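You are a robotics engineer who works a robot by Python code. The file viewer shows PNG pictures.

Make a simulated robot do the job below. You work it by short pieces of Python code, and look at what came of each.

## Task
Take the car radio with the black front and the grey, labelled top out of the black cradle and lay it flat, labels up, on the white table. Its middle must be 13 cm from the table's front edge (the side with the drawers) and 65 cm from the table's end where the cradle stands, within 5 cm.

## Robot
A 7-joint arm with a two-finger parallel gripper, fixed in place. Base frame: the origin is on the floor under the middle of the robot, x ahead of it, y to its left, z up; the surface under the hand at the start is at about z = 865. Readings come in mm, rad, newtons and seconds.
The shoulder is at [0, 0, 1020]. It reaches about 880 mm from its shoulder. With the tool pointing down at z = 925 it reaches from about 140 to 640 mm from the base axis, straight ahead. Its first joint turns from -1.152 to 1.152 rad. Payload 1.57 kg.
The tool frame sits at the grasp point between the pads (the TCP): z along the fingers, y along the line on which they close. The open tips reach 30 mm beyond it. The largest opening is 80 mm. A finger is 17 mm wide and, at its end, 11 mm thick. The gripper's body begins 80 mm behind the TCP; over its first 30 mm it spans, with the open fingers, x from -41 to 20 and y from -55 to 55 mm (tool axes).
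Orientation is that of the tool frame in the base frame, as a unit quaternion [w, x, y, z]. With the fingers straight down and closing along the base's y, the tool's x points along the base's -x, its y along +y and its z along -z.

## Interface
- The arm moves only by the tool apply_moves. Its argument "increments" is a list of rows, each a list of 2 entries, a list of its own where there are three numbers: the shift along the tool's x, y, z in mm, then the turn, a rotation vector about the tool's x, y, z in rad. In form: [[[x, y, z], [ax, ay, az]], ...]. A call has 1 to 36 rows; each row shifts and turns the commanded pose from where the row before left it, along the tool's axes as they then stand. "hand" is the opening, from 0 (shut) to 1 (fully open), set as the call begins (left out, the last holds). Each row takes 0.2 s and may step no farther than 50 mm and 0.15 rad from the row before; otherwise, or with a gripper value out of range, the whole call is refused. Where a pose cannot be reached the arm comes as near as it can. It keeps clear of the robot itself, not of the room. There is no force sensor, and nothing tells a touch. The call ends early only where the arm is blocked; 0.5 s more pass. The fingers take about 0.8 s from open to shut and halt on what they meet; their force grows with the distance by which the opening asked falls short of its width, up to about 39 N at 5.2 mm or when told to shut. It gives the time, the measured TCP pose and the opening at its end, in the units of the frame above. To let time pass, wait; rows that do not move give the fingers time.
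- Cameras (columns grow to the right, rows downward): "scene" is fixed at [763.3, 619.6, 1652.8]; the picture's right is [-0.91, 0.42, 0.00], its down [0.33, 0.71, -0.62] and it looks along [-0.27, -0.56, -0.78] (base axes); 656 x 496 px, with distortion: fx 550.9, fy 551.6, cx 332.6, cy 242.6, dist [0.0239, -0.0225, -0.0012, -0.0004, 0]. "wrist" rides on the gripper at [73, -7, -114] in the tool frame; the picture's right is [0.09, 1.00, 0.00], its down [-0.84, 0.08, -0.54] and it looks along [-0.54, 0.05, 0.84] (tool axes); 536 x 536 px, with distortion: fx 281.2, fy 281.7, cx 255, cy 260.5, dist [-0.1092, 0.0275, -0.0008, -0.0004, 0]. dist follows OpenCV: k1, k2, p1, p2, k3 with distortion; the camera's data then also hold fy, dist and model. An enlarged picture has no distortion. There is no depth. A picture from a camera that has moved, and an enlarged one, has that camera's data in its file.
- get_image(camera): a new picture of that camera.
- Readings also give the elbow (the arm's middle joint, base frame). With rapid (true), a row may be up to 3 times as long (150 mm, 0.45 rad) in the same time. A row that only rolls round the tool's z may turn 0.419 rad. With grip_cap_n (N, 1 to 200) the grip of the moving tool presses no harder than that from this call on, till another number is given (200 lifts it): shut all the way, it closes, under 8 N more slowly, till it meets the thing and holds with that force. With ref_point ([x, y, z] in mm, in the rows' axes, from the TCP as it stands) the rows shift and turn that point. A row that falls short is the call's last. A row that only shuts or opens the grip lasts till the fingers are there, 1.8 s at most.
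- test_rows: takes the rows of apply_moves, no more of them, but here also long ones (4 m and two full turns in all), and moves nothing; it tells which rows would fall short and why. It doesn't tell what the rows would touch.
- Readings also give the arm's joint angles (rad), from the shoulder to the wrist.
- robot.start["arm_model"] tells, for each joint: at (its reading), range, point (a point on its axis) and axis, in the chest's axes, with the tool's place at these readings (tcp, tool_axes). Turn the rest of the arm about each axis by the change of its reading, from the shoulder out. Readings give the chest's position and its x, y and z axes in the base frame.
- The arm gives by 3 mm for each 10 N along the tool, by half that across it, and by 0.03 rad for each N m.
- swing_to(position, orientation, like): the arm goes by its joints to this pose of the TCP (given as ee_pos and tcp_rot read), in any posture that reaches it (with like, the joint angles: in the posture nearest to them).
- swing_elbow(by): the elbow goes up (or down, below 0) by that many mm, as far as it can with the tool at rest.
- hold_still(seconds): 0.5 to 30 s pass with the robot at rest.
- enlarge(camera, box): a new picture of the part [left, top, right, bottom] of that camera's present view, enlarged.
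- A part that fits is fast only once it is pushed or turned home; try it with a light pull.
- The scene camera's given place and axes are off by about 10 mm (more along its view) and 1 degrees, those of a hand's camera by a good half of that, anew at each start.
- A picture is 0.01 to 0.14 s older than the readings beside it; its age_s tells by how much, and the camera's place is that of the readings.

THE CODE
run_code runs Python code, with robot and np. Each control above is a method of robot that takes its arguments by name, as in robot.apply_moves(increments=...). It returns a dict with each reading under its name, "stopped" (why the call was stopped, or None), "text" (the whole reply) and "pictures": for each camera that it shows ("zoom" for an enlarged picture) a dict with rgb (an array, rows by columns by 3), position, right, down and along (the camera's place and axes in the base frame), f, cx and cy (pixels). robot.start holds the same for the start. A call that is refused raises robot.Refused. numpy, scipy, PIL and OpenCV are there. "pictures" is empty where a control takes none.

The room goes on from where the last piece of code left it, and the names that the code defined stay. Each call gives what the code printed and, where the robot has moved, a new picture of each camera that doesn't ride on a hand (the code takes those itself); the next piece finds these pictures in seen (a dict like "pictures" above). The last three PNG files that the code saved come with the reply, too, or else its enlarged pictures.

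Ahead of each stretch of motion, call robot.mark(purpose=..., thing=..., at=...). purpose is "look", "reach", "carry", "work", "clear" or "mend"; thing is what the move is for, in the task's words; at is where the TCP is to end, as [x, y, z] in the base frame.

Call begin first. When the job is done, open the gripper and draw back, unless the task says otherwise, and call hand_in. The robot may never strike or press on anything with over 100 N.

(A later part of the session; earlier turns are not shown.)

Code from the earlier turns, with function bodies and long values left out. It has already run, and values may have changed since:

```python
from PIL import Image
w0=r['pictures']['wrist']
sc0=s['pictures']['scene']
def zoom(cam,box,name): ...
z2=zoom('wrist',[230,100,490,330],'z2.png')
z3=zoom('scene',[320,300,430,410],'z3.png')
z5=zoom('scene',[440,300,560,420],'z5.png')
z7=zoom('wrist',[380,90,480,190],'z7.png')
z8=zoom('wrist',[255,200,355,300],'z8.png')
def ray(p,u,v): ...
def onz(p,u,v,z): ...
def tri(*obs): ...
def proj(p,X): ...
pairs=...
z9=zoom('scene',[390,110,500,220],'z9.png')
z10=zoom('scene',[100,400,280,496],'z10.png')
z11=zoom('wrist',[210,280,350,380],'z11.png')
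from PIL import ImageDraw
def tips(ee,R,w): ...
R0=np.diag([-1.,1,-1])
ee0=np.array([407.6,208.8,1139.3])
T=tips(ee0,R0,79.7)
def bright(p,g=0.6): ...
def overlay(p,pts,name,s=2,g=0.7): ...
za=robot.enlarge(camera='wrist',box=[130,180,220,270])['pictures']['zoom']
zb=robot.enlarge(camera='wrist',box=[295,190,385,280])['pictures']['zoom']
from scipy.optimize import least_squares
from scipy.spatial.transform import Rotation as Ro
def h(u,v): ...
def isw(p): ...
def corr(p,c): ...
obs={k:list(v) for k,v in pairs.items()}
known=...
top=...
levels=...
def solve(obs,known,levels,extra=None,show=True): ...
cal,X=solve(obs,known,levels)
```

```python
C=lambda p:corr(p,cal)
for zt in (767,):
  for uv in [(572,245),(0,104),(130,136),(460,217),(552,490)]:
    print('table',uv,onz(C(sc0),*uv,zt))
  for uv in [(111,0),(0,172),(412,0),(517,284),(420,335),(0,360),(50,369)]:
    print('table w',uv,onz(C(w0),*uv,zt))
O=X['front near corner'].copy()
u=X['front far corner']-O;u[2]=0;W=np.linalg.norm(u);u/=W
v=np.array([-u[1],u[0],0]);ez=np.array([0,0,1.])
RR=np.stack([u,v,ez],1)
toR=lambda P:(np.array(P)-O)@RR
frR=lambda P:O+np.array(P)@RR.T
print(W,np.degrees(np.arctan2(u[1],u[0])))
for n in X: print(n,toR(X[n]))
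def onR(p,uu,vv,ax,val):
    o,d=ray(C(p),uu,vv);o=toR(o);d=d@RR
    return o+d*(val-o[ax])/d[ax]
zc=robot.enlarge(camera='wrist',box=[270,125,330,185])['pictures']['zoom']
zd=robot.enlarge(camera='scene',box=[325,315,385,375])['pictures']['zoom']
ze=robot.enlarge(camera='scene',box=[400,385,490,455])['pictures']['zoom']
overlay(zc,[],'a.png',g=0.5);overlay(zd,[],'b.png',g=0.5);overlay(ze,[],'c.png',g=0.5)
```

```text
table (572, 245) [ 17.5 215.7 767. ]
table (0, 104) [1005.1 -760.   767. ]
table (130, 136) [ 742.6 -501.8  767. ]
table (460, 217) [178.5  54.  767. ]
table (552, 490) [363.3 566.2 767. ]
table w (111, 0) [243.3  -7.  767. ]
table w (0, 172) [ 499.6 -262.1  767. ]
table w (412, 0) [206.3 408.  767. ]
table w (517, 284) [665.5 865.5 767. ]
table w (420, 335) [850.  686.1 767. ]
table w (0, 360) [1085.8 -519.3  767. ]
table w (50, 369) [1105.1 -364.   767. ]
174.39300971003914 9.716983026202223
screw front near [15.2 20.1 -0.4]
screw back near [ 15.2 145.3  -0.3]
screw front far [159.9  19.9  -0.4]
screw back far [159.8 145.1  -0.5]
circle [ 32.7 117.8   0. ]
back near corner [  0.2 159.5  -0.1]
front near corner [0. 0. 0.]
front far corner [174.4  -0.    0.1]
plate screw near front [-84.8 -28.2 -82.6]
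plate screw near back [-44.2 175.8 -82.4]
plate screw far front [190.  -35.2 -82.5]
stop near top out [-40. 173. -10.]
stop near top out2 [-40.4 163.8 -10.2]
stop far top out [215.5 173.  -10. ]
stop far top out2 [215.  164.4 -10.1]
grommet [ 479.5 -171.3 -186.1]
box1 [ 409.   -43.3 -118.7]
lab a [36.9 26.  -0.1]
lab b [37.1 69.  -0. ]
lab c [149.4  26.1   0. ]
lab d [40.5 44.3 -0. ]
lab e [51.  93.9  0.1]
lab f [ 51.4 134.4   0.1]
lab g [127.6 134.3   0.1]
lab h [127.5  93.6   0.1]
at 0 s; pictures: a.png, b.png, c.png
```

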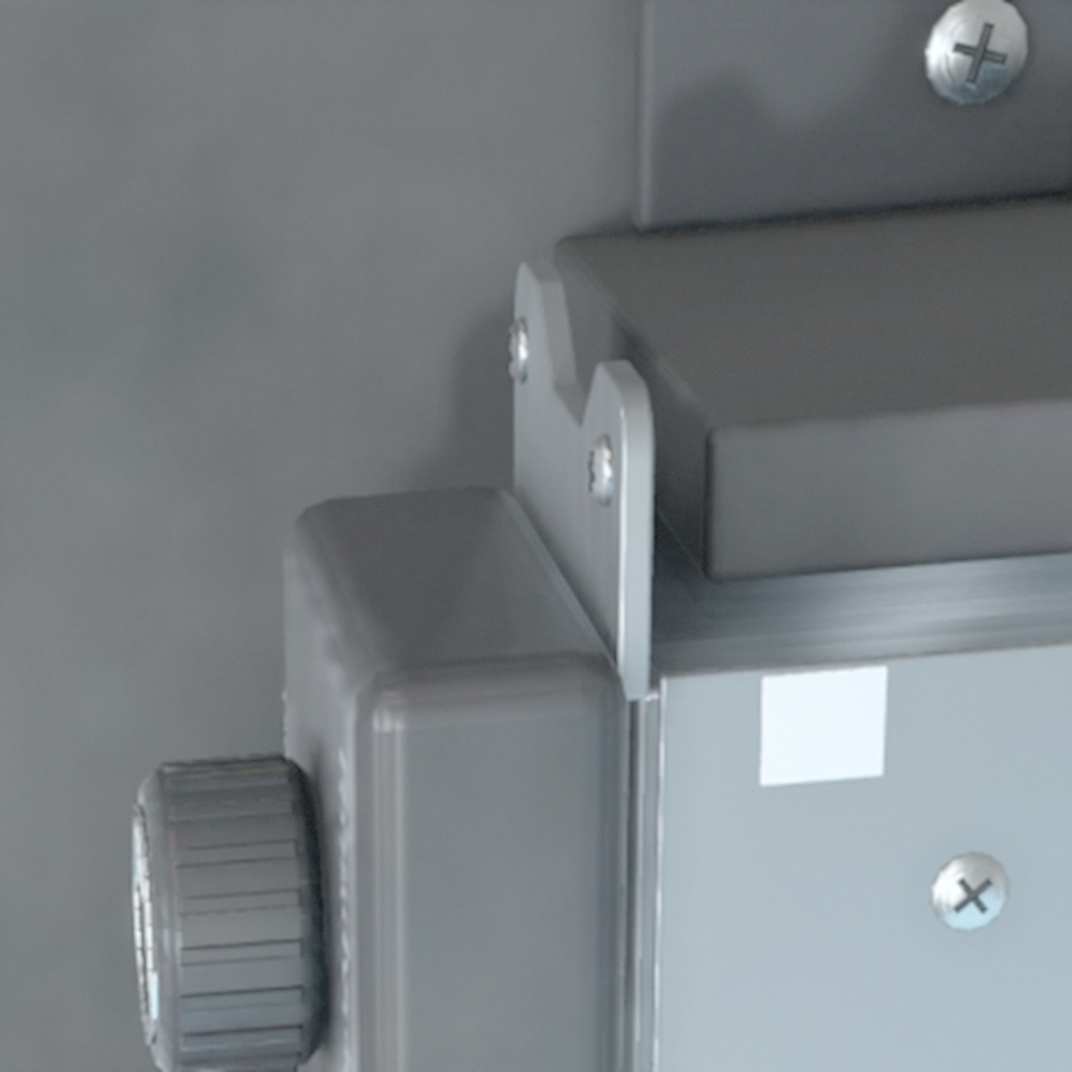

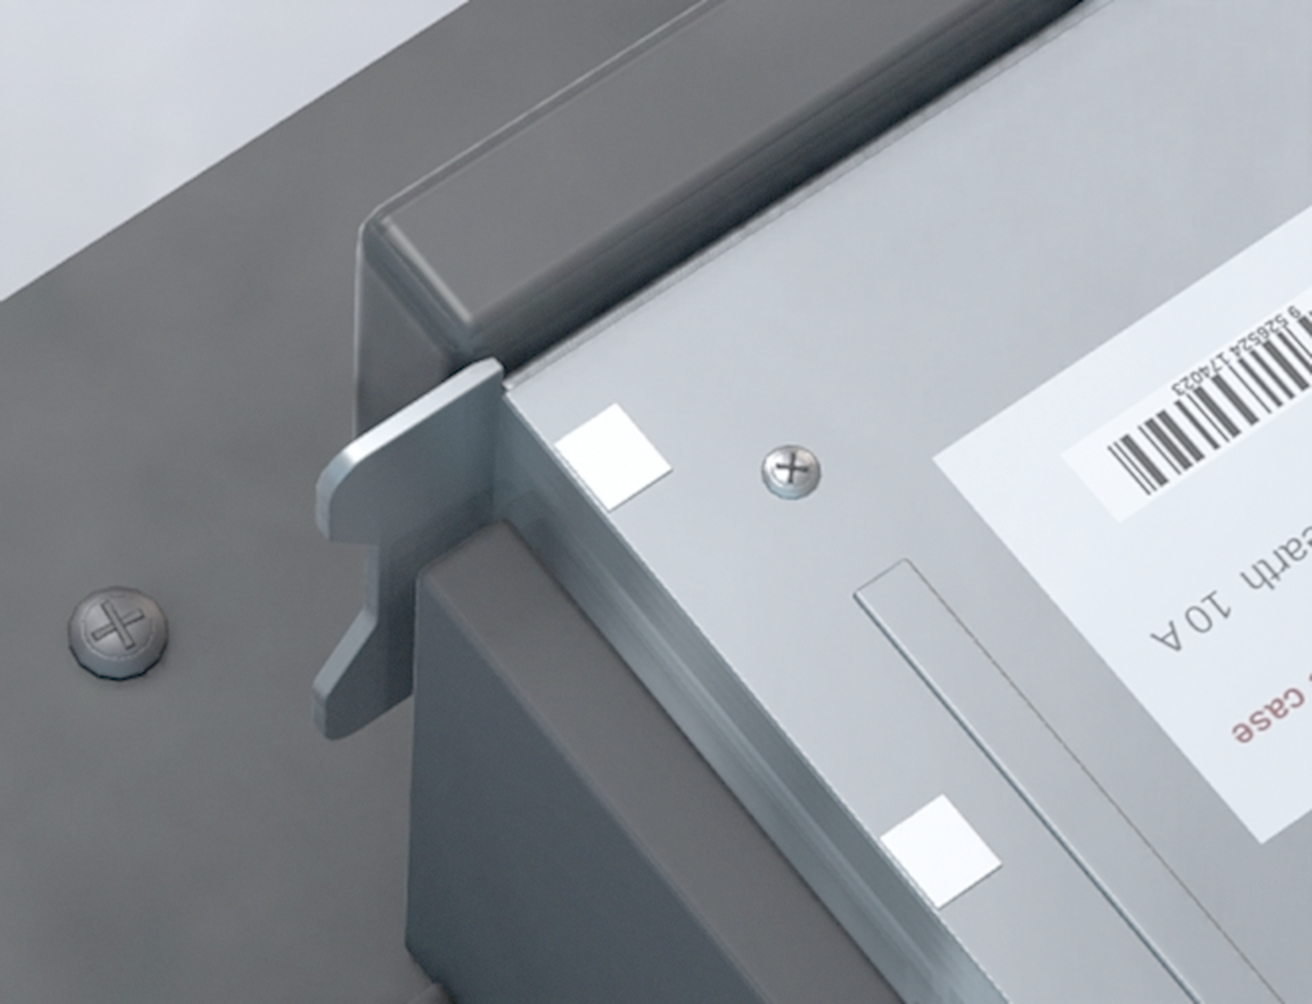

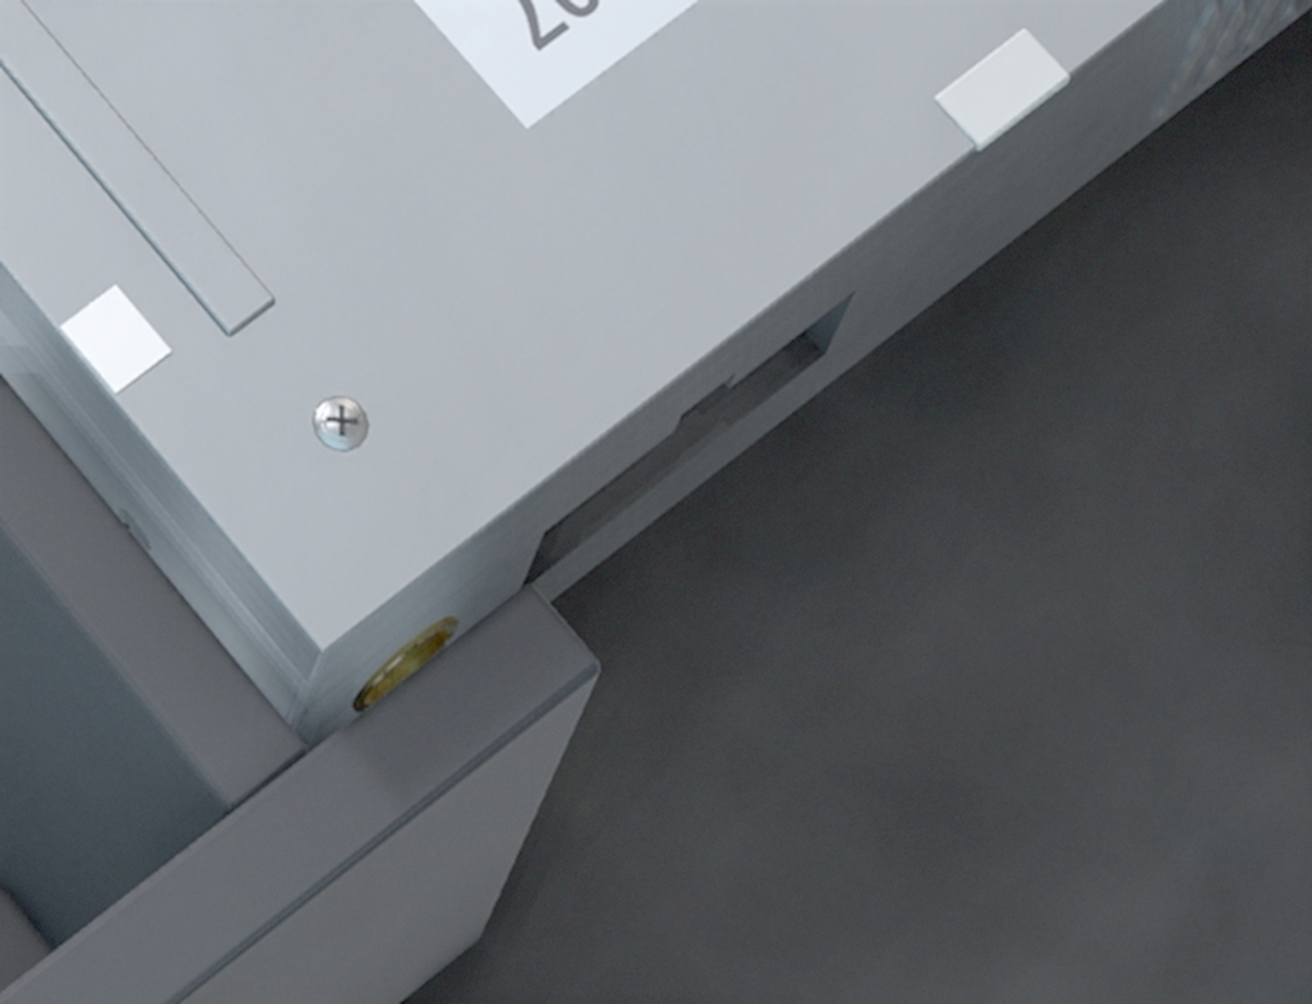

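```python
print('back bottom edge', onR(ze,*h(556,598),1,159.5), onR(ze,*h(1000,262),1,159.5), onR(ze,*h(1305,27),1,159.5))
print('back far corner',onR(ze,*h(323,650),2,0))
print('stop inner', onR(ze,*h(535,584),2,-10),onR(ze,*h(599,668),2,-10), 'bottom',onR(ze,*h(478,940),1,173.5))
print('wall top',onR(zd,*h(503,520),0,176.5),onR(zd,*h(420,575),1,4),onR(zd,*h(407,948),1,4))
print('ear top',onR(zd,*h(503,370),1,-1),onR(zd,*h(345,468),1,-1),'ear bottom',onR(zd,*h(328,738),1,-1),onR(zd,*h(410,695),1,-1))
print('ear near top',onR(zc,*h(622,690),1,-3),onR(zc,*h(622,390),1,-3),onR(zc,*h(525,265),1,-3),onR(zc,*h(513,490),1,-3))
for val in (0,-1,-2):
  print('panel near side',val,[onR(zc,*h(*q),0,val) for q in [(505,488),(325,497),(615,665),(390,665)]])
for val in (174.4,175.4,176.4):
  print('panel far side',val,[onR(zd,*h(*q),0,val) for q in [(365,235),(460,345),(357,430)]])
for zz in (2,4,6):
  print('panel top',zz,onR(zd,*h(390,205),2,zz),onR(zd,*h(700,3),2,zz),onR(zc,*h(358,900),2,zz),onR(zc,*h(615,900),2,zz),onR(zd,*h(900,70),2,zz))
print('knob',onR(zc,*h(135,900),2,-15),onR(zc,*h(170,765),2,-22),onR(zc,*h(170,1065),2,-22))
print('plate front edge',onR(zd,*h(0,302),2,-85),onR(zd,*h(468,0),2,-85),onR(w0,236,81,2,-85),onR(w0,257,272,2,-85))
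zf=robot.enlarge(camera='scene',box=[0,70,170,200])['pictures']['zoom']
zg=robot.enlarge(camera='scene',box=[480,180,640,310])['pictures']['zoom']
zh=robot.enlarge(camera='wrist',box=[0,330,180,536])['pictures']['zoom']
overlay(zf,[],'a.png',g=0.8);overlay(zg,[],'b.png',g=0.7);overlay(zh,[],'c.png',g=0.7)
```

```text
back bottom edge [136.6 159.5 -49.1] [ 77.2 159.5 -53.3] [ 34.6 159.5 -54.6]
back far corner [174.8 159.8   0. ]
stop inner [151.9 164.5 -10. ] [152.4 173.4 -10. ] bottom [152.3 173.5 -83.8]
wall top [176.5   2.9 -16.8] [186.2   4.  -14.2] [186.    4.  -86.1]
ear top [174.2  -1.    1.1] [190.6  -1.    1.9] ear bottom [191.8  -1.  -45.9] [182.8  -1.  -48.1]
ear near top [-0.7 -3.   4.6] [-17.8  -3.    2.7] [-17.6  -3.  -40.6] [ -1.9  -3.  -46.3]
panel near side 0 [array([  0. ,  -2.3, -55.9]), array([  0. , -15.1, -58. ]), array([ 0. , -2.1, -4.1]), array([  0. , -15.8,  -8.8])]
panel near side -1 [array([ -1. ,  -2.9, -51.3]), array([ -1. , -15.5, -53.4]), array([-1. , -2.7, -0.2]), array([ -1. , -16.2,  -4.8])]
panel near side -2 [array([ -2. ,  -3.5, -46.7]), array([ -2. , -16. , -48.7]), array([-2. , -3.3,  3.7]), array([ -2. , -16.6,  -0.8])]
panel far side 174.4 [array([174.4, -20.2,  -3.5]), array([174.4,  -6.6,  -2.6]), array([174.4, -20.6, -38.6])]
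panel far side 175.4 [array([175.4, -18.9,  -0.6]), array([175.4,  -5.4,   0.3]), array([175.4, -19.3, -35.5])]
panel far side 176.4 [array([176.4, -17.6,   2.3]), array([176.4,  -4.1,   3.1]), array([176.4, -18. , -32.5])]
panel top 2 [172.9 -18.9   2. ] [139.4 -19.3   2. ] [ 11.7 -19.1   2. ] [13.  -2.8  2. ] [129.5  -4.    2. ]
panel top 4 [173.6 -17.9   4. ] [140.2 -18.4   4. ] [ 11.1 -19.3   4. ] [12.4 -3.1  4. ] [130.3  -3.1   4. ]
panel top 6 [174.3 -17.    6. ] [141.  -17.5   6. ] [ 10.5 -19.5   6. ] [11.8 -3.4  6. ] [131.2  -2.3   6. ]
knob [ 15.5 -32.3 -15. ] [  8.6 -29.3 -22. ] [ 29.2 -30.  -22. ]
plate front edge [178.6 -71.3 -85. ] [122.8 -72.1 -85. ] [-83.8 -72.7 -85. ] [198.5 -69.7 -85. ]
at 0 s; pictures: a.png, b.png, c.png
```

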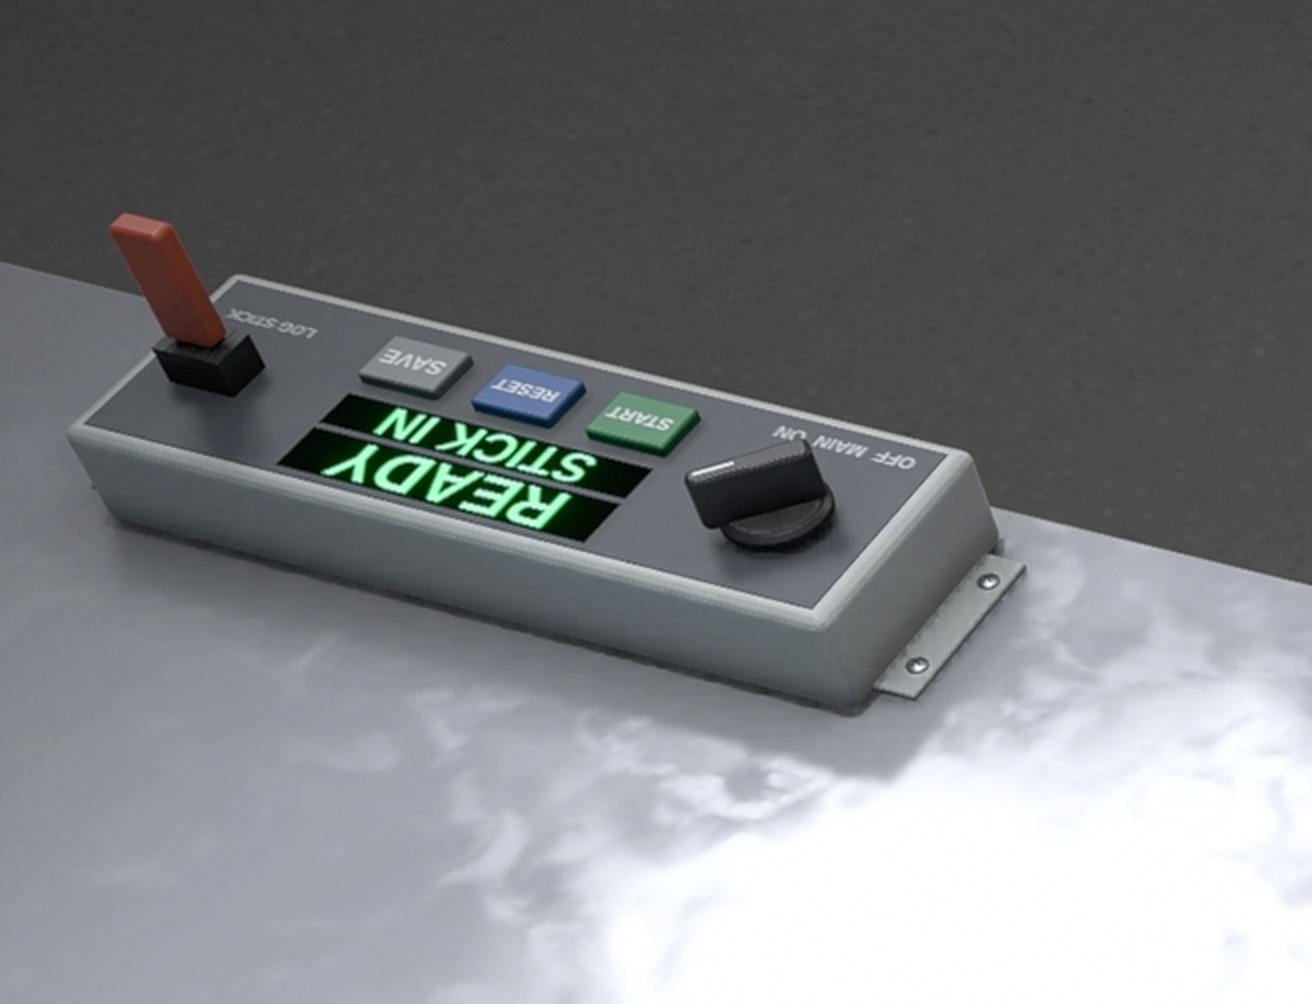

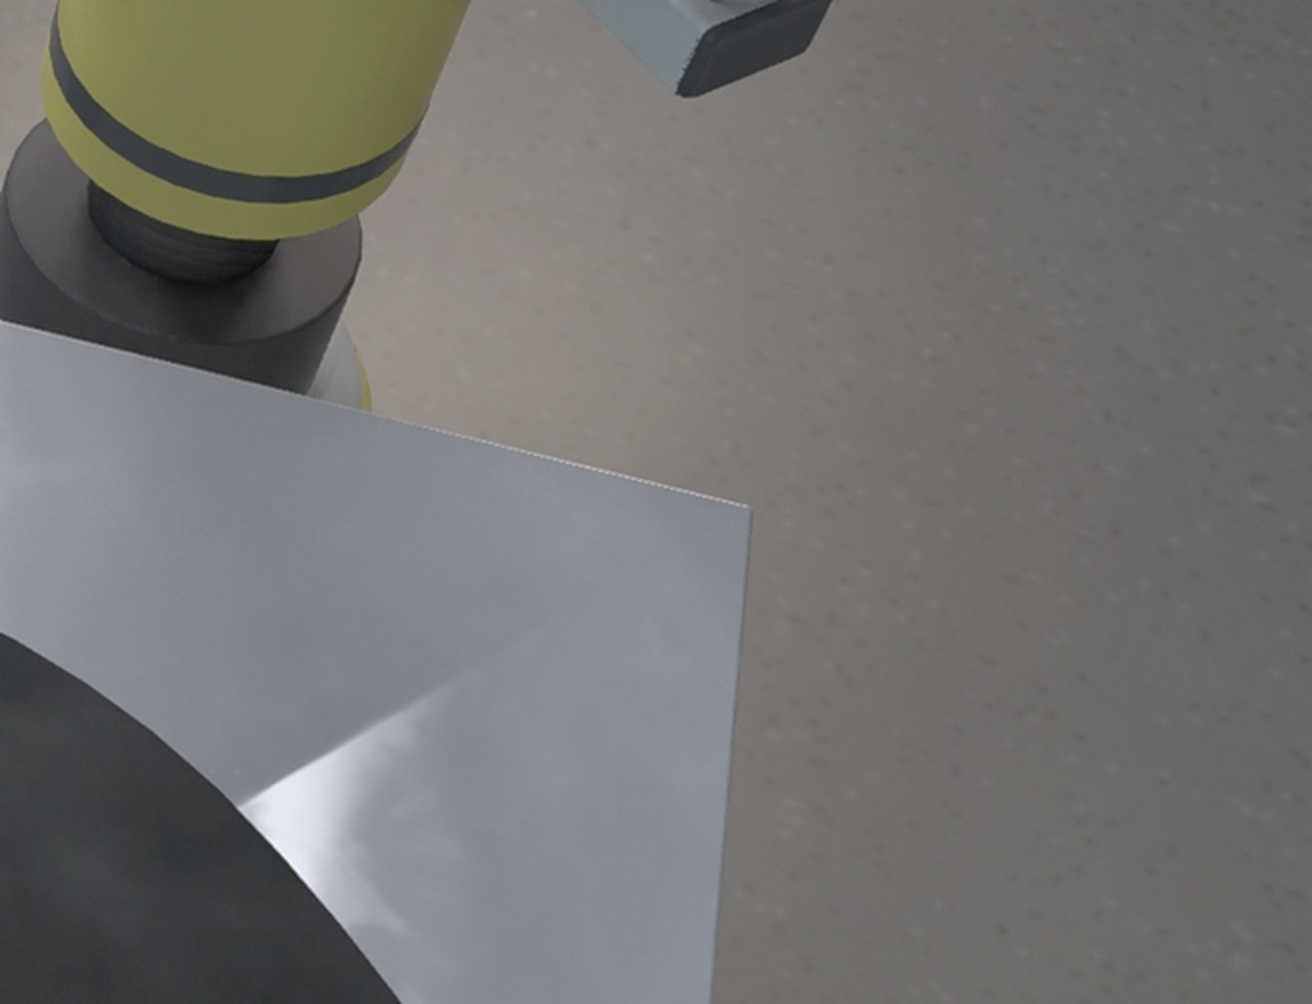

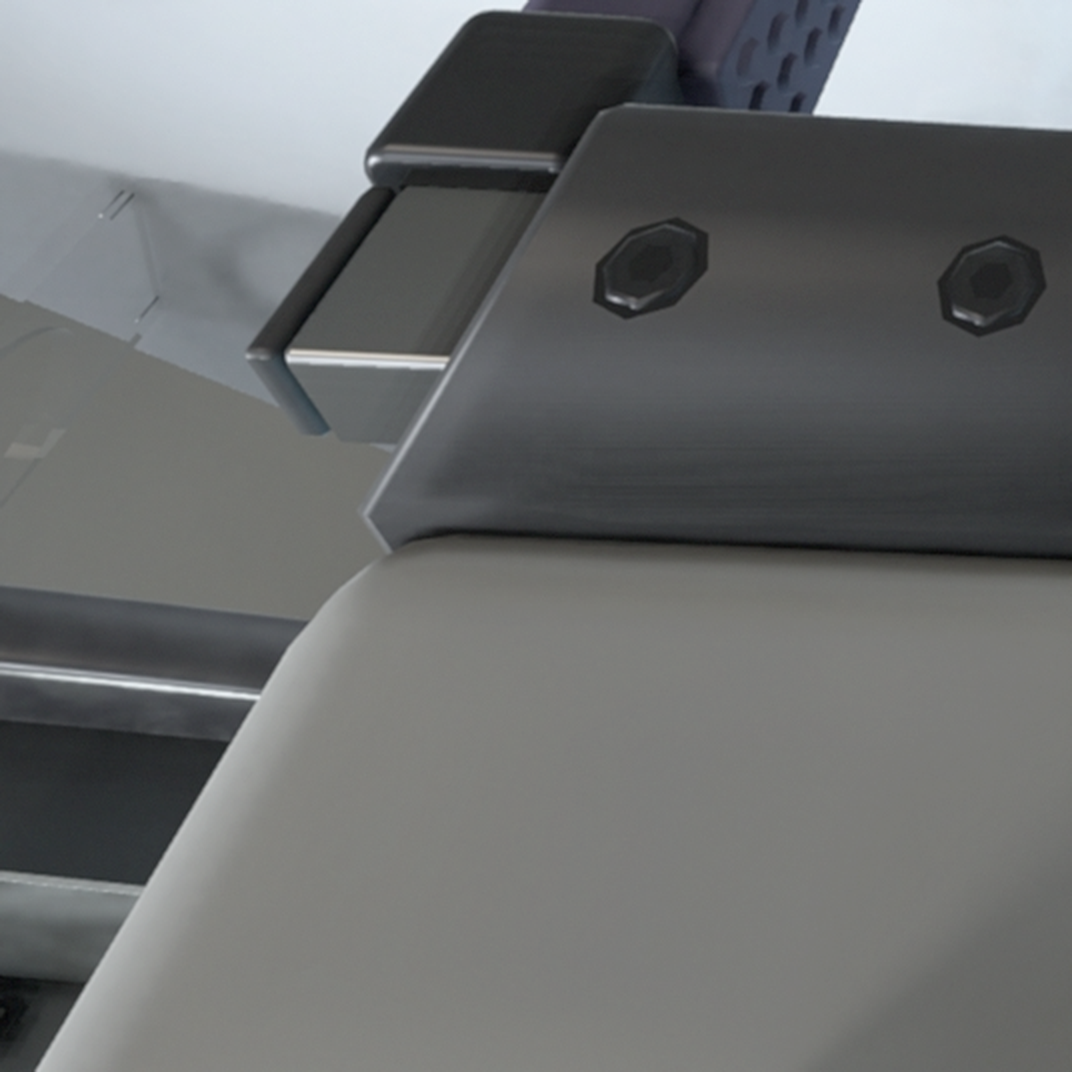

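```python
from scipy.spatial.transform import Slerp
np.set_printoptions(precision=2,suppress=True)
ZT=767.
cor=onz(C(zg),*h(750,507),ZT); e2=onz(C(zf),*h(1311,582),ZT); e3=onz(C(zf),*h(0,262),ZT); e4=onz(C(sc0),552,490,ZT)
ta=(e2-cor)/np.linalg.norm(e2-cor); tn=np.array([-ta[1],ta[0],0])
TT=np.stack([ta,tn,ez],1)
toT=lambda P:(np.array(P)-cor)@TT
frT=lambda P:cor+np.array(P)@TT.T
print(cor,ta,tn,toT(e3),toT(e4),'target',frT([650,130,0]))
print('panel box',toT(onz(C(zf),*h(920,698),ZT)),toT(onz(C(zf),*h(1027,567),ZT)))
def q2R(q): return Ro.from_quat([q[1],q[2],q[3],q[0]]).as_matrix()
def Rtool(zdir,pitch=0.):
    z=np.array(zdir,float);y=ez.copy();x=np.cross(y,z)
    R=np.stack([x,y,z],1)
    return R@Ro.from_rotvec([-pitch,0,0]).as_matrix()   # pitch>0: tips up
def rows_of(poses,start):
    p,R=start;rows=[]
    for p2,R2 in poses:
        rows.append([[float(a) for a in R.T@(p2-p)],[float(a) for a in Ro.from_matrix(R.T@R2).as_rotvec()]]);p,R=p2,R2
    return rows
def ease(n):
    t=np.arange(1,n+1)/n
    return 0.5*(t*t*(3-2*t))+0.5*(t-np.sin(2*np.pi*t)/(2*np.pi))*0+0.5*t
def line(a,b,n):
    sl=Slerp([0,1],Ro.from_matrix([a[1],b[1]]))
    return [(a[0]+(b[0]-a[0])*s,sl(min(s,1)).as_matrix()) for s in ease(n)]
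cmd=(ee0.copy(),R0.copy())
Rg=Rtool(v);Rp=Rtool(tn)
pre=(frR([87.3,-90,-25]),Rg)
key=[pre,(frR([87.3,5,-25]),Rg),(frR([87.3,5,40]),Rg),(frR([87.3,-200,40]),Rg),(frT([650,-35,120]),Rp),(frT([650,-35,26]),Rp),(frT([650,-110,26]),Rp),(frT([650,15,26]),Rp),(frT([650,-40,120]),Rp)]
print(robot.test_rows(increments=rows_of(key,cmd))['text'])
am=robot.start['arm_model']
def fk(q):
    M=np.eye(4);pts=[]
    for i in range(7):
        a=np.array(am['axis'][i]);a/=np.linalg.norm(a);p=np.array(am['point'][i])
        pts.append((M@np.r_[p,1])[:3]+[0,0,1020])
        Rj=Ro.from_rotvec(a*(q[i]-am['at'][i])).as_matrix();Tj=np.eye(4);Tj[:3,:3]=Rj;Tj[:3,3]=p-Rj@p;M=M@Tj
    return (M@np.r_[am['tcp'],1])[:3]+[0,0,1020],M[:3,:3]@np.array(am['tool_axes']).T,np.array(pts)
def ik(P,R,q0):
    lo,hi=np.array(am['range']).T
    f=lambda q:np.r_[fk(q)[0]-P,300*Ro.from_matrix(R.T@fk(q)[1]).as_rotvec(),0.3*(q-q0)]
    s=least_squares(f,np.clip(q0,lo+1e-3,hi-1e-3),bounds=(lo,hi));return s.x,np.linalg.norm(s.fun[:6])
q=np.array(am['at']);prev=cmd
for k in key:
    for pz in line(prev,k,5): q,e=ik(*pz,q)
    print(k[0],q,round(e,1));prev=k
```

```text
[ 18.42 216.93 767.  ] [ 0.71 -0.71 -0.  ] [0.71 0.71 0.  ] [1391.47    2.5     0.  ] [ -1.93 490.83   0.  ] target [ 570.81 -149.49  767.  ]
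panel box [997.45  83.06   0.  ] [998.38  22.28   0.  ]
every row is in reach
[504.49 189.73 927.81] [ 0.05  0.95  0.42  1.09  1.4   1.71 -0.9 ] 0.0
[488.45 283.37 927.81] [-0.12  0.91  0.45  1.14  1.53  1.6  -0.93] 0.0
[488.45 283.37 992.81] [-0.12  0.79  0.42  1.2   1.54  1.6  -0.84] 0.0
[523.05  81.31 992.81] [ 0.24  0.95  0.32  1.    1.3   1.88 -0.74] 0.0
[ 454.41 -266.43  887.  ] [ 0.96  0.97  0.49  1.13  1.42  1.66 -1.02] 0.0
[ 454.41 -266.43  793.  ] [ 0.96  1.22  0.47  0.96  1.42  1.65 -1.08] 0.0
[ 401.5  -319.59  793.  ] [ 1.09  1.27  0.42  0.89  1.3   1.74 -1.03] 0.0
[ 489.68 -231.    793.  ] [ 0.86  1.2   0.48  0.98  1.5   1.61 -1.09] 0.0
[ 450.88 -269.98  887.  ] [ 0.97  0.97  0.48  1.12  1.42  1.67 -1.02] 0.0
at 0 s; pictures: scene
```

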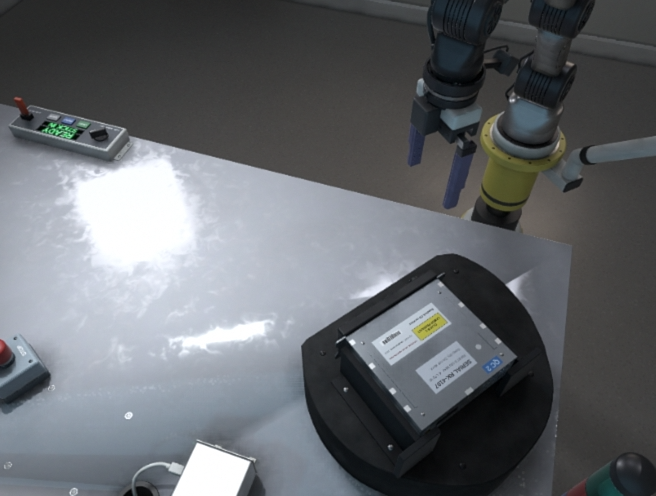

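```python
def handpts(w=80):
    P=[]
    for s in(-1,1):
        for x in(-9,9):
            for y,z in((0,30),(11,30),(18,0),(20,-40),(20,-80)):P.append([x,s*(w/2+y),z])
        for x in(-41,20):
            for z in(-80,-110):P.append([x,s*55,z])
    P+=[[95,-30,-105],[95,20,-105]]
    return np.array(P,float)
def boxd(P,lo,hi):
    return np.linalg.norm(np.maximum(np.maximum(np.array(lo)-P,P-np.array(hi)),0),axis=1).min()
path=line(cmd,pre,15)
for p,R in path:
    H=toR(p+handpts()@R.T)
    print(toR(p),round(boxd(H,[-42,-33,-85],[217,175,5])),round(boxd(H,[-130,-72,-190],[260,280,-83])))
ok=min(boxd(toR(p+handpts()@R.T),[-42,-33,-85],[217,175,5]) for p,R in path)>20
def go(poses,**kw):
    global cmd,last
    r=robot.apply_moves(increments=rows_of(poses,cmd),**kw);cmd=poses[-1];last=r
    print(r['text']); Rm=q2R(r['tcp_rot'])
    print('err pos',np.array(r['ee_pos'])-cmd[0],'rot deg (tool)',np.degrees(Ro.from_matrix(cmd[1].T@Rm).as_rotvec()))
    return r
if ok:
    robot.mark(purpose='reach',thing='car radio',at=pre[0].tolist())
    go(path)
    w1=robot.get_image(camera='wrist')['pictures']['wrist'];overlay(w1,[],'a.png',g=0.6)
```

```text
[ -1.31 -56.25 178.09] 146 230
[  3.42 -58.05 167.25] 138 216
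[  9.05 -60.2  154.34] 125 198
[ 15.42 -62.62 139.74] 108 179
[ 22.36 -65.27 123.83] 91 159
[ 29.72 -68.07 106.97] 75 138
[ 37.32 -70.96  89.55] 59 117
[ 45.   -73.89  71.94] 47 97
[ 52.6  -76.78  54.52] 40 79
[ 59.96 -79.59  37.66] 37 62
[ 66.9  -82.23  21.75] 34 46
[ 73.27 -84.66   7.15] 32 33
[ 78.91 -86.8   -5.76] 30 22
[ 83.64 -88.6  -16.6 ] 28 14
[ 87.3 -90.  -25. ] 27 7
time_s: 3.5
ee_pos: [506.0, 190.4, 928.0]
tcp_rot: [-0.061, -0.061, 0.707, 0.702]
width: 79.7
joint angles: [0.051, 0.955, 0.408, 1.096, 1.396, 1.707, -0.901]
elbow: [338.7, -16.3, 1138.5]
joints allow a turn about the tool's z of: [3.84, -2.269]
chest position: [0.6, -0.5, 1019.8]
chest axes: [[1.0, 0.0, 0.0], [0.0, 1.0, 0.0], [0.0, 0.0, 1.0]]
err pos [1.51 0.67 0.19] rot deg (tool) [0.4  0.18 0.03]
at 4 s; pictures: scene, a.png
```

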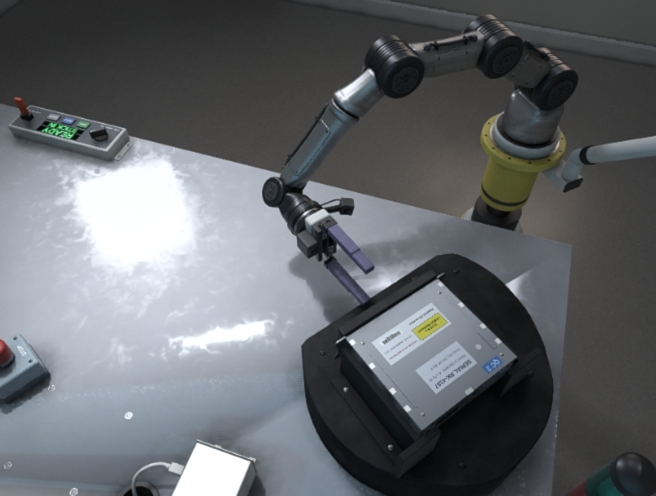

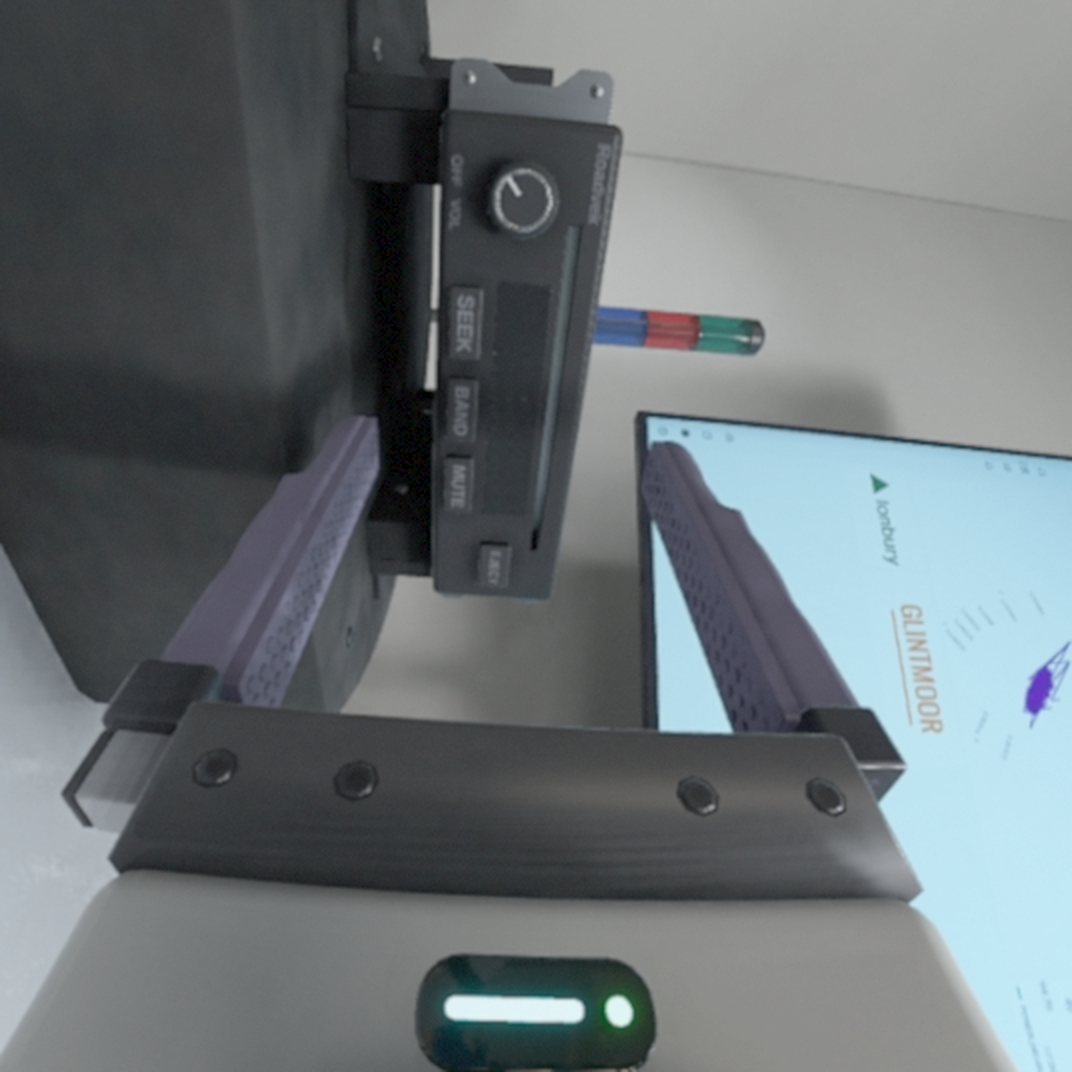

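```python
def Z(cam,box): return robot.enlarge(camera=cam,box=box)['pictures']['zoom']
y1=Z('wrist',[160,15,330,185]);y2=Z('wrist',[160,160,320,320]);y3=Z('scene',[290,210,420,330])
overlay(y1,[],'a.png',g=0.55);overlay(y2,[],'b.png',g=0.55)
ee1=np.array(last['ee_pos']);R1=q2R(last['tcp_rot'])
overlay(C(y3),tips(ee1,R1,79.7),'c.png',g=0.6)
```

```text
at 4 s; pictures: a.png, b.png, c.png
```

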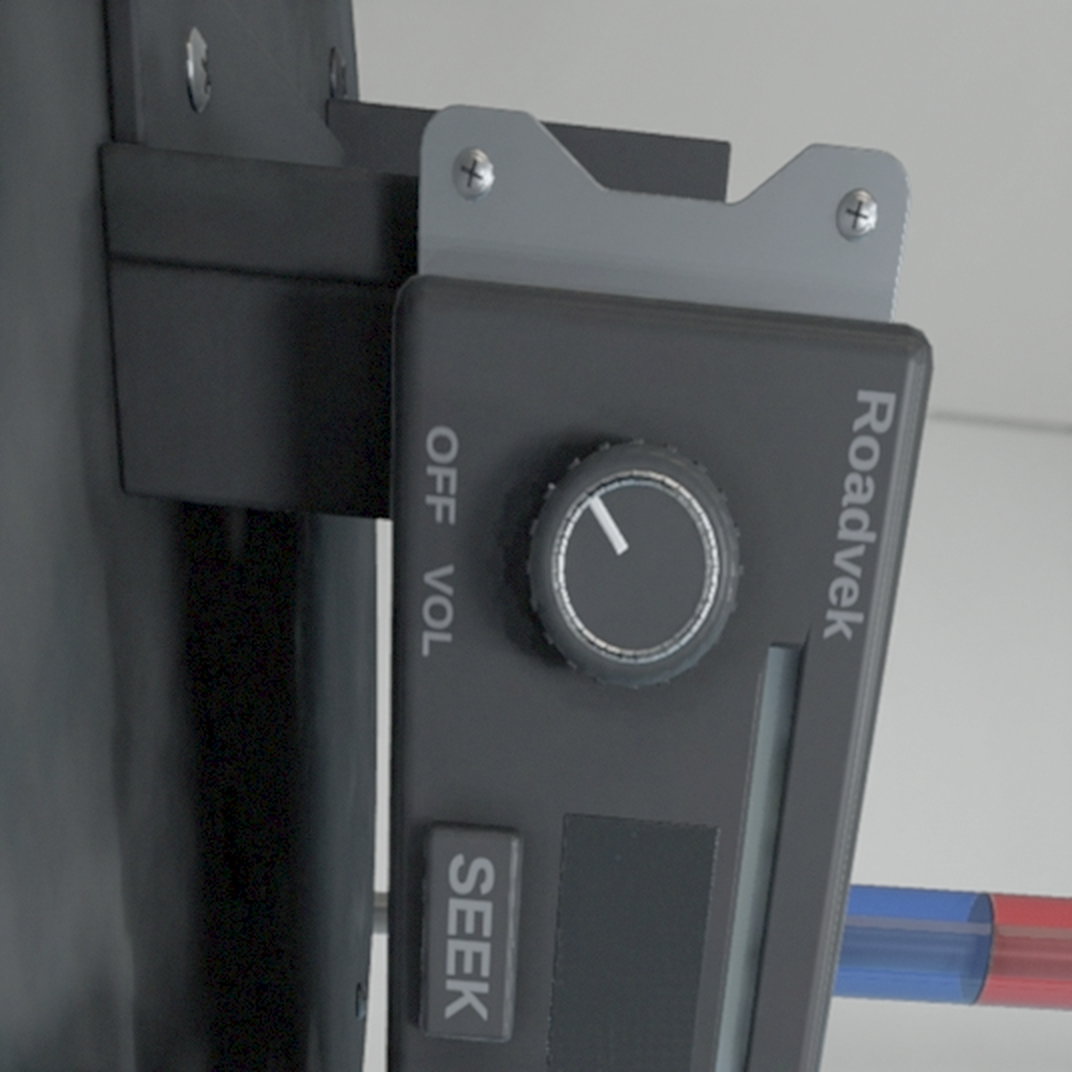

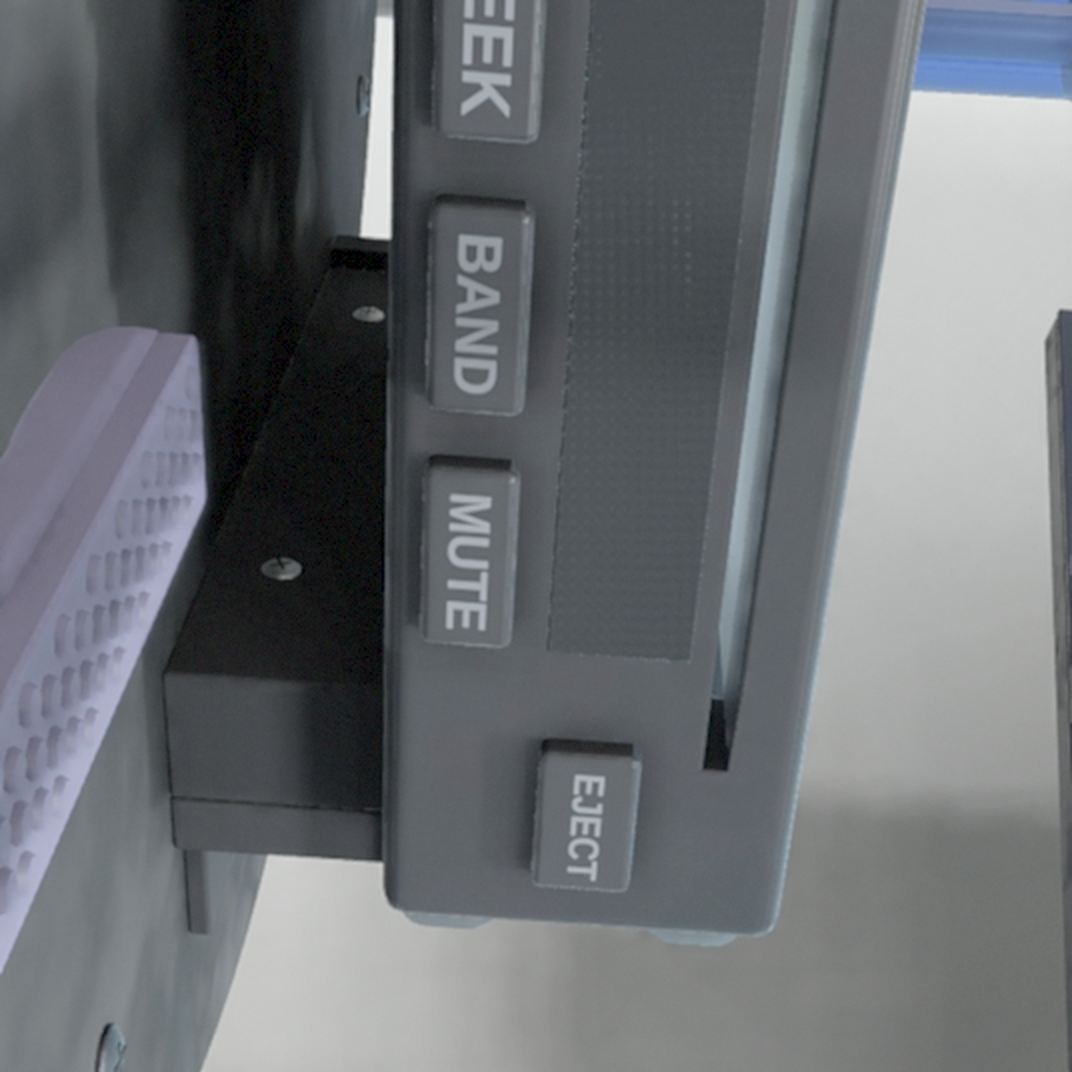

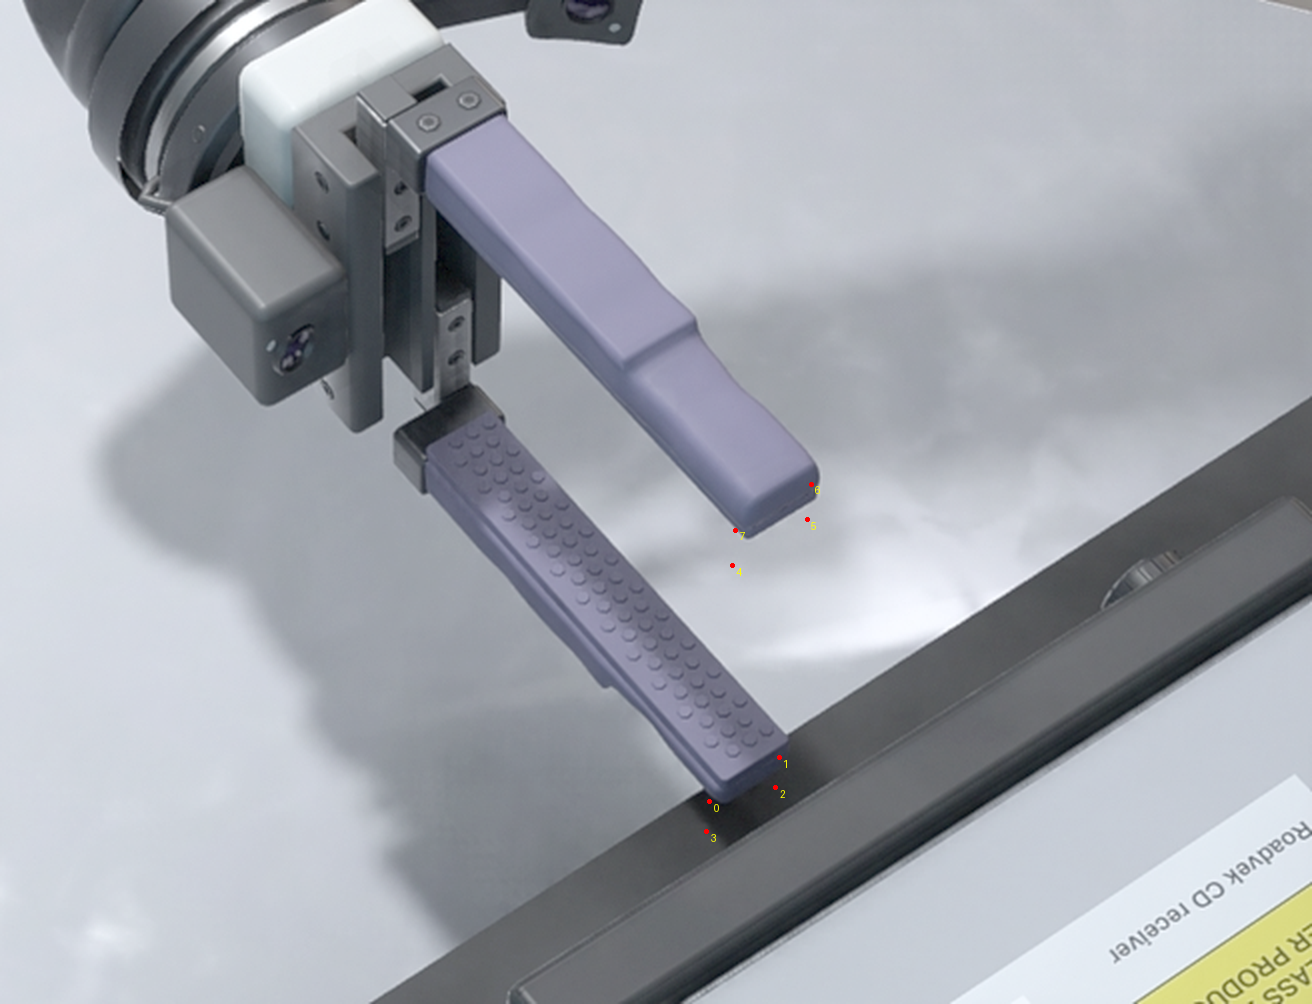

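```python
T1=tips(ee1,R1,79.7)
known2=known+[(y3,*h(747,537),T1[4]),(y3,*h(817,497),T1[5]),(y3,*h(723,779),T1[0]),(y3,*h(788,739),T1[1])]
obs['ear screw top']=[(zc,*h(594,470)),(y1,*h(856,213))]
obs['ear screw bot']=[(zc,*h(512,350)),(y1,*h(473,173))]
obs['foot screw']=[(zc,*h(981,52)),(y1,*h(204,72))]
obs['stop near top out2'].append((y1,*h(730,143)))
obs['plate screw far front']=[(zd,*h(118,625)),(z8,117,360),(y2,*h(118,1052))]
obs['wall foot']=[(zc,*h(558,241)),(y1,*h(102,145))]
cal,X=solve(obs,known2,levels)
O=X['front near corner'].copy()
u=X['front far corner']-O;u[2]=0;W=np.linalg.norm(u);u/=W
v=np.array([-u[1],u[0],0]);RR=np.stack([u,v,ez],1)
print(O,W,np.degrees(np.arctan2(u[1],u[0])))
for n in ['ear screw top','ear screw bot','foot screw','wall foot','back near corner']:print(n,toR(X[n]))
for n,p,q_ in [('panel bl',y1,(398,283)),('panel tl',y1,(932,335)),('panel bot mid',y2,(388,300)),('panel top mid',y2,(877,300)),('panel br',y2,(385,905)),('panel tr',y2,(778,930)),
   ('disp bl',y1,(565,813)),('disp tl',y1,(720,828)),('disp br',y2,(547,650)),('disp tr',y2,(691,661)),('slot',y2,(745,300)),('slot',y2,(795,300)),('slot end',y2,(715,770))]:
    print(n,onR(p,*h(*q_),1,-19))
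for n,p,q_ in [('seek',y1,(428,828)),('seek',y1,(512,1040)),('band',y2,(435,205)),('band',y2,(522,413)),('mute',y2,(428,470)),('mute',y2,(510,646)),('eject',y2,(540,755)),('eject',y2,(628,890))]:
    print(n,onR(p,*h(*q_),1,-22))
for n,p,q_ in [('rail l',y1,(124,490)),('rail r',y2,(165,672)),('wall r',y2,(175,846))]:
    print(n,onR(p,*h(*q_),1,4))
print('tcp',toR(ee1))
```

```text
cost 20.961791126570034 scene [-2.07  9.25 -9.91] [-0.14  0.94  0.52] wrist [-1.06  3.45 -5.85] [-0.16 -0.16  0.38]
screw front near [415.42 288.75 949.62] [0.45 0.43 0.74] [0.3, 0.3]
screw back near [394.13 414.92 949.76] [0.55 0.65 0.75] [0.1, 0.1]
screw front far [561.1  313.33 949.5 ] [0.58 0.61 0.72] [0.0, 0.0]
screw back far [539.71 439.45 949.56] [0.71 0.89 0.76] [0.1, 0.1]
circle [416.44 390.16 950.04] [0.5  0.57 0.66] [0.0, 0.0]
back near corner [376.68 426.66 949.98] [0.58 0.63 0.67] [0.1, 0.1]
front near corner [403.6  265.89 949.98] [0.44 0.42 0.67] [0.3, 0.3]
front far corner [579.12 295.76 949.97] [0.59 0.61 0.65] [0.1, 0.1]
plate screw near front [323.49 223.51 866.73] [1.21 1.01 0.71] [0.5, 0.5]
plate screw near back [329.16 435.45 866.81] [0.7  0.68 0.68] [0.1, 0.1]
plate screw far front [599.68 263.41 866.83] [0.58 0.65 0.45] [1.0, 0.3, 0.8]
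stop near top out [333.82 433.18 940.29] [0.65 0.59 0.73] [0.0, 0.0]
stop near top out2 [335.16 423.93 940.15] [0.65 0.48 0.62] [0.3, 0.3, 0.3]
stop far top out [591.06 477.16 940.24] [0.82 1.05 0.75] [0.6, 0.6]
stop far top out2 [592.   468.4  940.15] [0.78 0.99 0.75] [0.2, 0.2]
grommet [915.62 176.27 759.2 ] [1.5  1.35 1.79] [0.4, 0.4]
box1 [822.8  292.81 828.47] [1.01 1.09 1.31] [0.2, 0.2]
lab a [436.35 298.41 949.91] [0.44 0.45 0.67] [0.0, 0.0]
lab b [429.24 341.77 949.96] [0.46 0.48 0.66] [0.1, 0.1]
lab c [549.59 317.74 949.97] [0.55 0.59 0.65] [0.1, 0.1]
lab d [436.87 317.43 949.94] [0.45 0.46 0.67] [0.2, 0.2]
lab e [438.95 369.21 950.08] [0.63 0.66 0.68] [0.1, 0.1]
lab f [432.39 410.11 950.09] [0.65 0.74 0.69] [0.2, 0.2]
lab g [509.17 423.1  950.09] [0.76 0.83 0.69] [0.4, 0.4]
lab h [516.08 382.02 950.08] [0.53 0.66 0.66] [0.2, 0.2]
ear screw top [392.33 260.34 945.29] [0.46 0.42 0.46] [0.0, 0.0]
ear screw bot [392.42 260.6  905.66] [0.46 0.49 0.47] [0.0, 0.0]
foot screw [374.64 297.8  870.57] [0.51 0.54 0.55] [0.0, 0.0]
wall foot [390.92 269.43 865.7 ] [0.47 0.57 0.53] [0.0, 0.0]
[ 3.05 -0.37]
[ 3.47 -4.52]
[-10.48   1.09]
[-10.27  -5.96]
[1.92 0.79]
[ 4.08 -0.16]
[-1.92 -3.79]
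[-1.89  4.81]
[-0.36  2.56]
[-1.64  0.2 ]
[-0.05 -1.31]
[403.6  265.89 949.98] 178.04169352309262 9.657147062997177
ear screw top [-12.04  -3.58  -4.68]
ear screw bot [-11.91  -3.34 -44.32]
foot screw [-23.19  36.32 -79.41]
wall foot [-11.9    5.62 -84.28]
back near corner [  0.43 163.01   0.  ]
panel bl [ -1.11 -19.   -50.12]
panel tl [ -1.51 -19.     2.65]
panel bot mid [ 91.06 -19.   -50.54]
panel top mid [ 86.4  -19.     3.48]
panel br [178.17 -19.   -49.91]
panel tr [177.94 -19.     4.08]
disp bl [ 45.49 -19.   -30.29]
disp tl [ 45.57 -19.   -12.45]
disp br [135.26 -19.   -30.28]
disp tr [135.33 -19.   -12.28]
slot [ 87.66 -19.   -11.1 ]
slot [ 87.18 -19.    -5.58]
slot end [151.72 -19.    -7.49]
seek [ 47.89 -22.   -45.57]
seek [ 71.05 -22.   -34.76]
band [ 78.8  -22.   -45.36]
band [102.04 -22.   -34.94]
mute [110.12 -22.   -45.36]
mute [133.19 -22.   -34.81]
eject [149.17 -22.   -30.23]
eject [170.21 -22.   -17.27]
rail l [ 19.01   4.   -83.9 ]
rail r [157.99   4.   -83.59]
wall r [189.01   4.   -83.76]
tcp [ 88.29 -91.6  -21.98]
at 4 s; pictures: none, as the robot has not moved
```

```python
Rg=Rtool(v)
g=(frR([88,3,-23.3]),Rg)
robot.mark(purpose='reach',thing='car radio',at=g[0].tolist())
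go(line(cmd,g,7),hand=0.9)
w2=robot.get_image(camera='wrist')['pictures']['wrist'];overlay(w2,[],'a.png',g=0.6)
print(toR(last['ee_pos']))
if last['stopped'] is None and np.linalg.norm(np.array(last['ee_pos'])-g[0])<4:
    go([cmd],hand=0.0)
    w3=robot.get_image(camera='wrist')['pictures']['wrist'];overlay(w3,[],'b.png',g=0.6)
    ee3=np.array(last['ee_pos']);R3=q2R(last['tcp_rot'])
```

```text
time_s: 5.3
ee_pos: [490.8, 282.6, 927.3]
tcp_rot: [-0.061, -0.061, 0.707, 0.702]
width: 72.0
joint angles: [-0.124, 0.923, 0.436, 1.134, 1.532, 1.595, -0.925]
elbow: [331.9, 40.1, 1140.4]
joints allow a turn about the tool's z of: [3.84, -2.094]
chest position: [0.6, -0.5, 1019.8]
chest axes: [[1.0, 0.0, 0.0], [0.0, 1.0, 0.0], [0.0, 0.0, 1.0]]
err pos [ 0.95 -1.01  0.62] rot deg (tool) [0.4  0.24 0.03]
[ 88.77   1.85 -22.68]
time_s: 6.3
ee_pos: [490.8, 282.7, 927.6]
tcp_rot: [-0.059, -0.06, 0.706, 0.704]
width: 54.9
joint angles: [-0.124, 0.923, 0.436, 1.136, 1.532, 1.595, -0.925]
elbow: [332.2, 37.6, 1141.7]
joints allow a turn about the tool's z of: [3.84, -2.094]
chest position: [0.6, -0.5, 1019.8]
chest axes: [[1.0, 0.0, 0.0], [0.0, 1.0, 0.0], [0.0, 0.0, 1.0]]
err pos [ 0.95 -0.91  0.92] rot deg (tool) [ 0.17 -0.01 -0.07]
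at 6 s; pictures: scene, a.png, b.png
```

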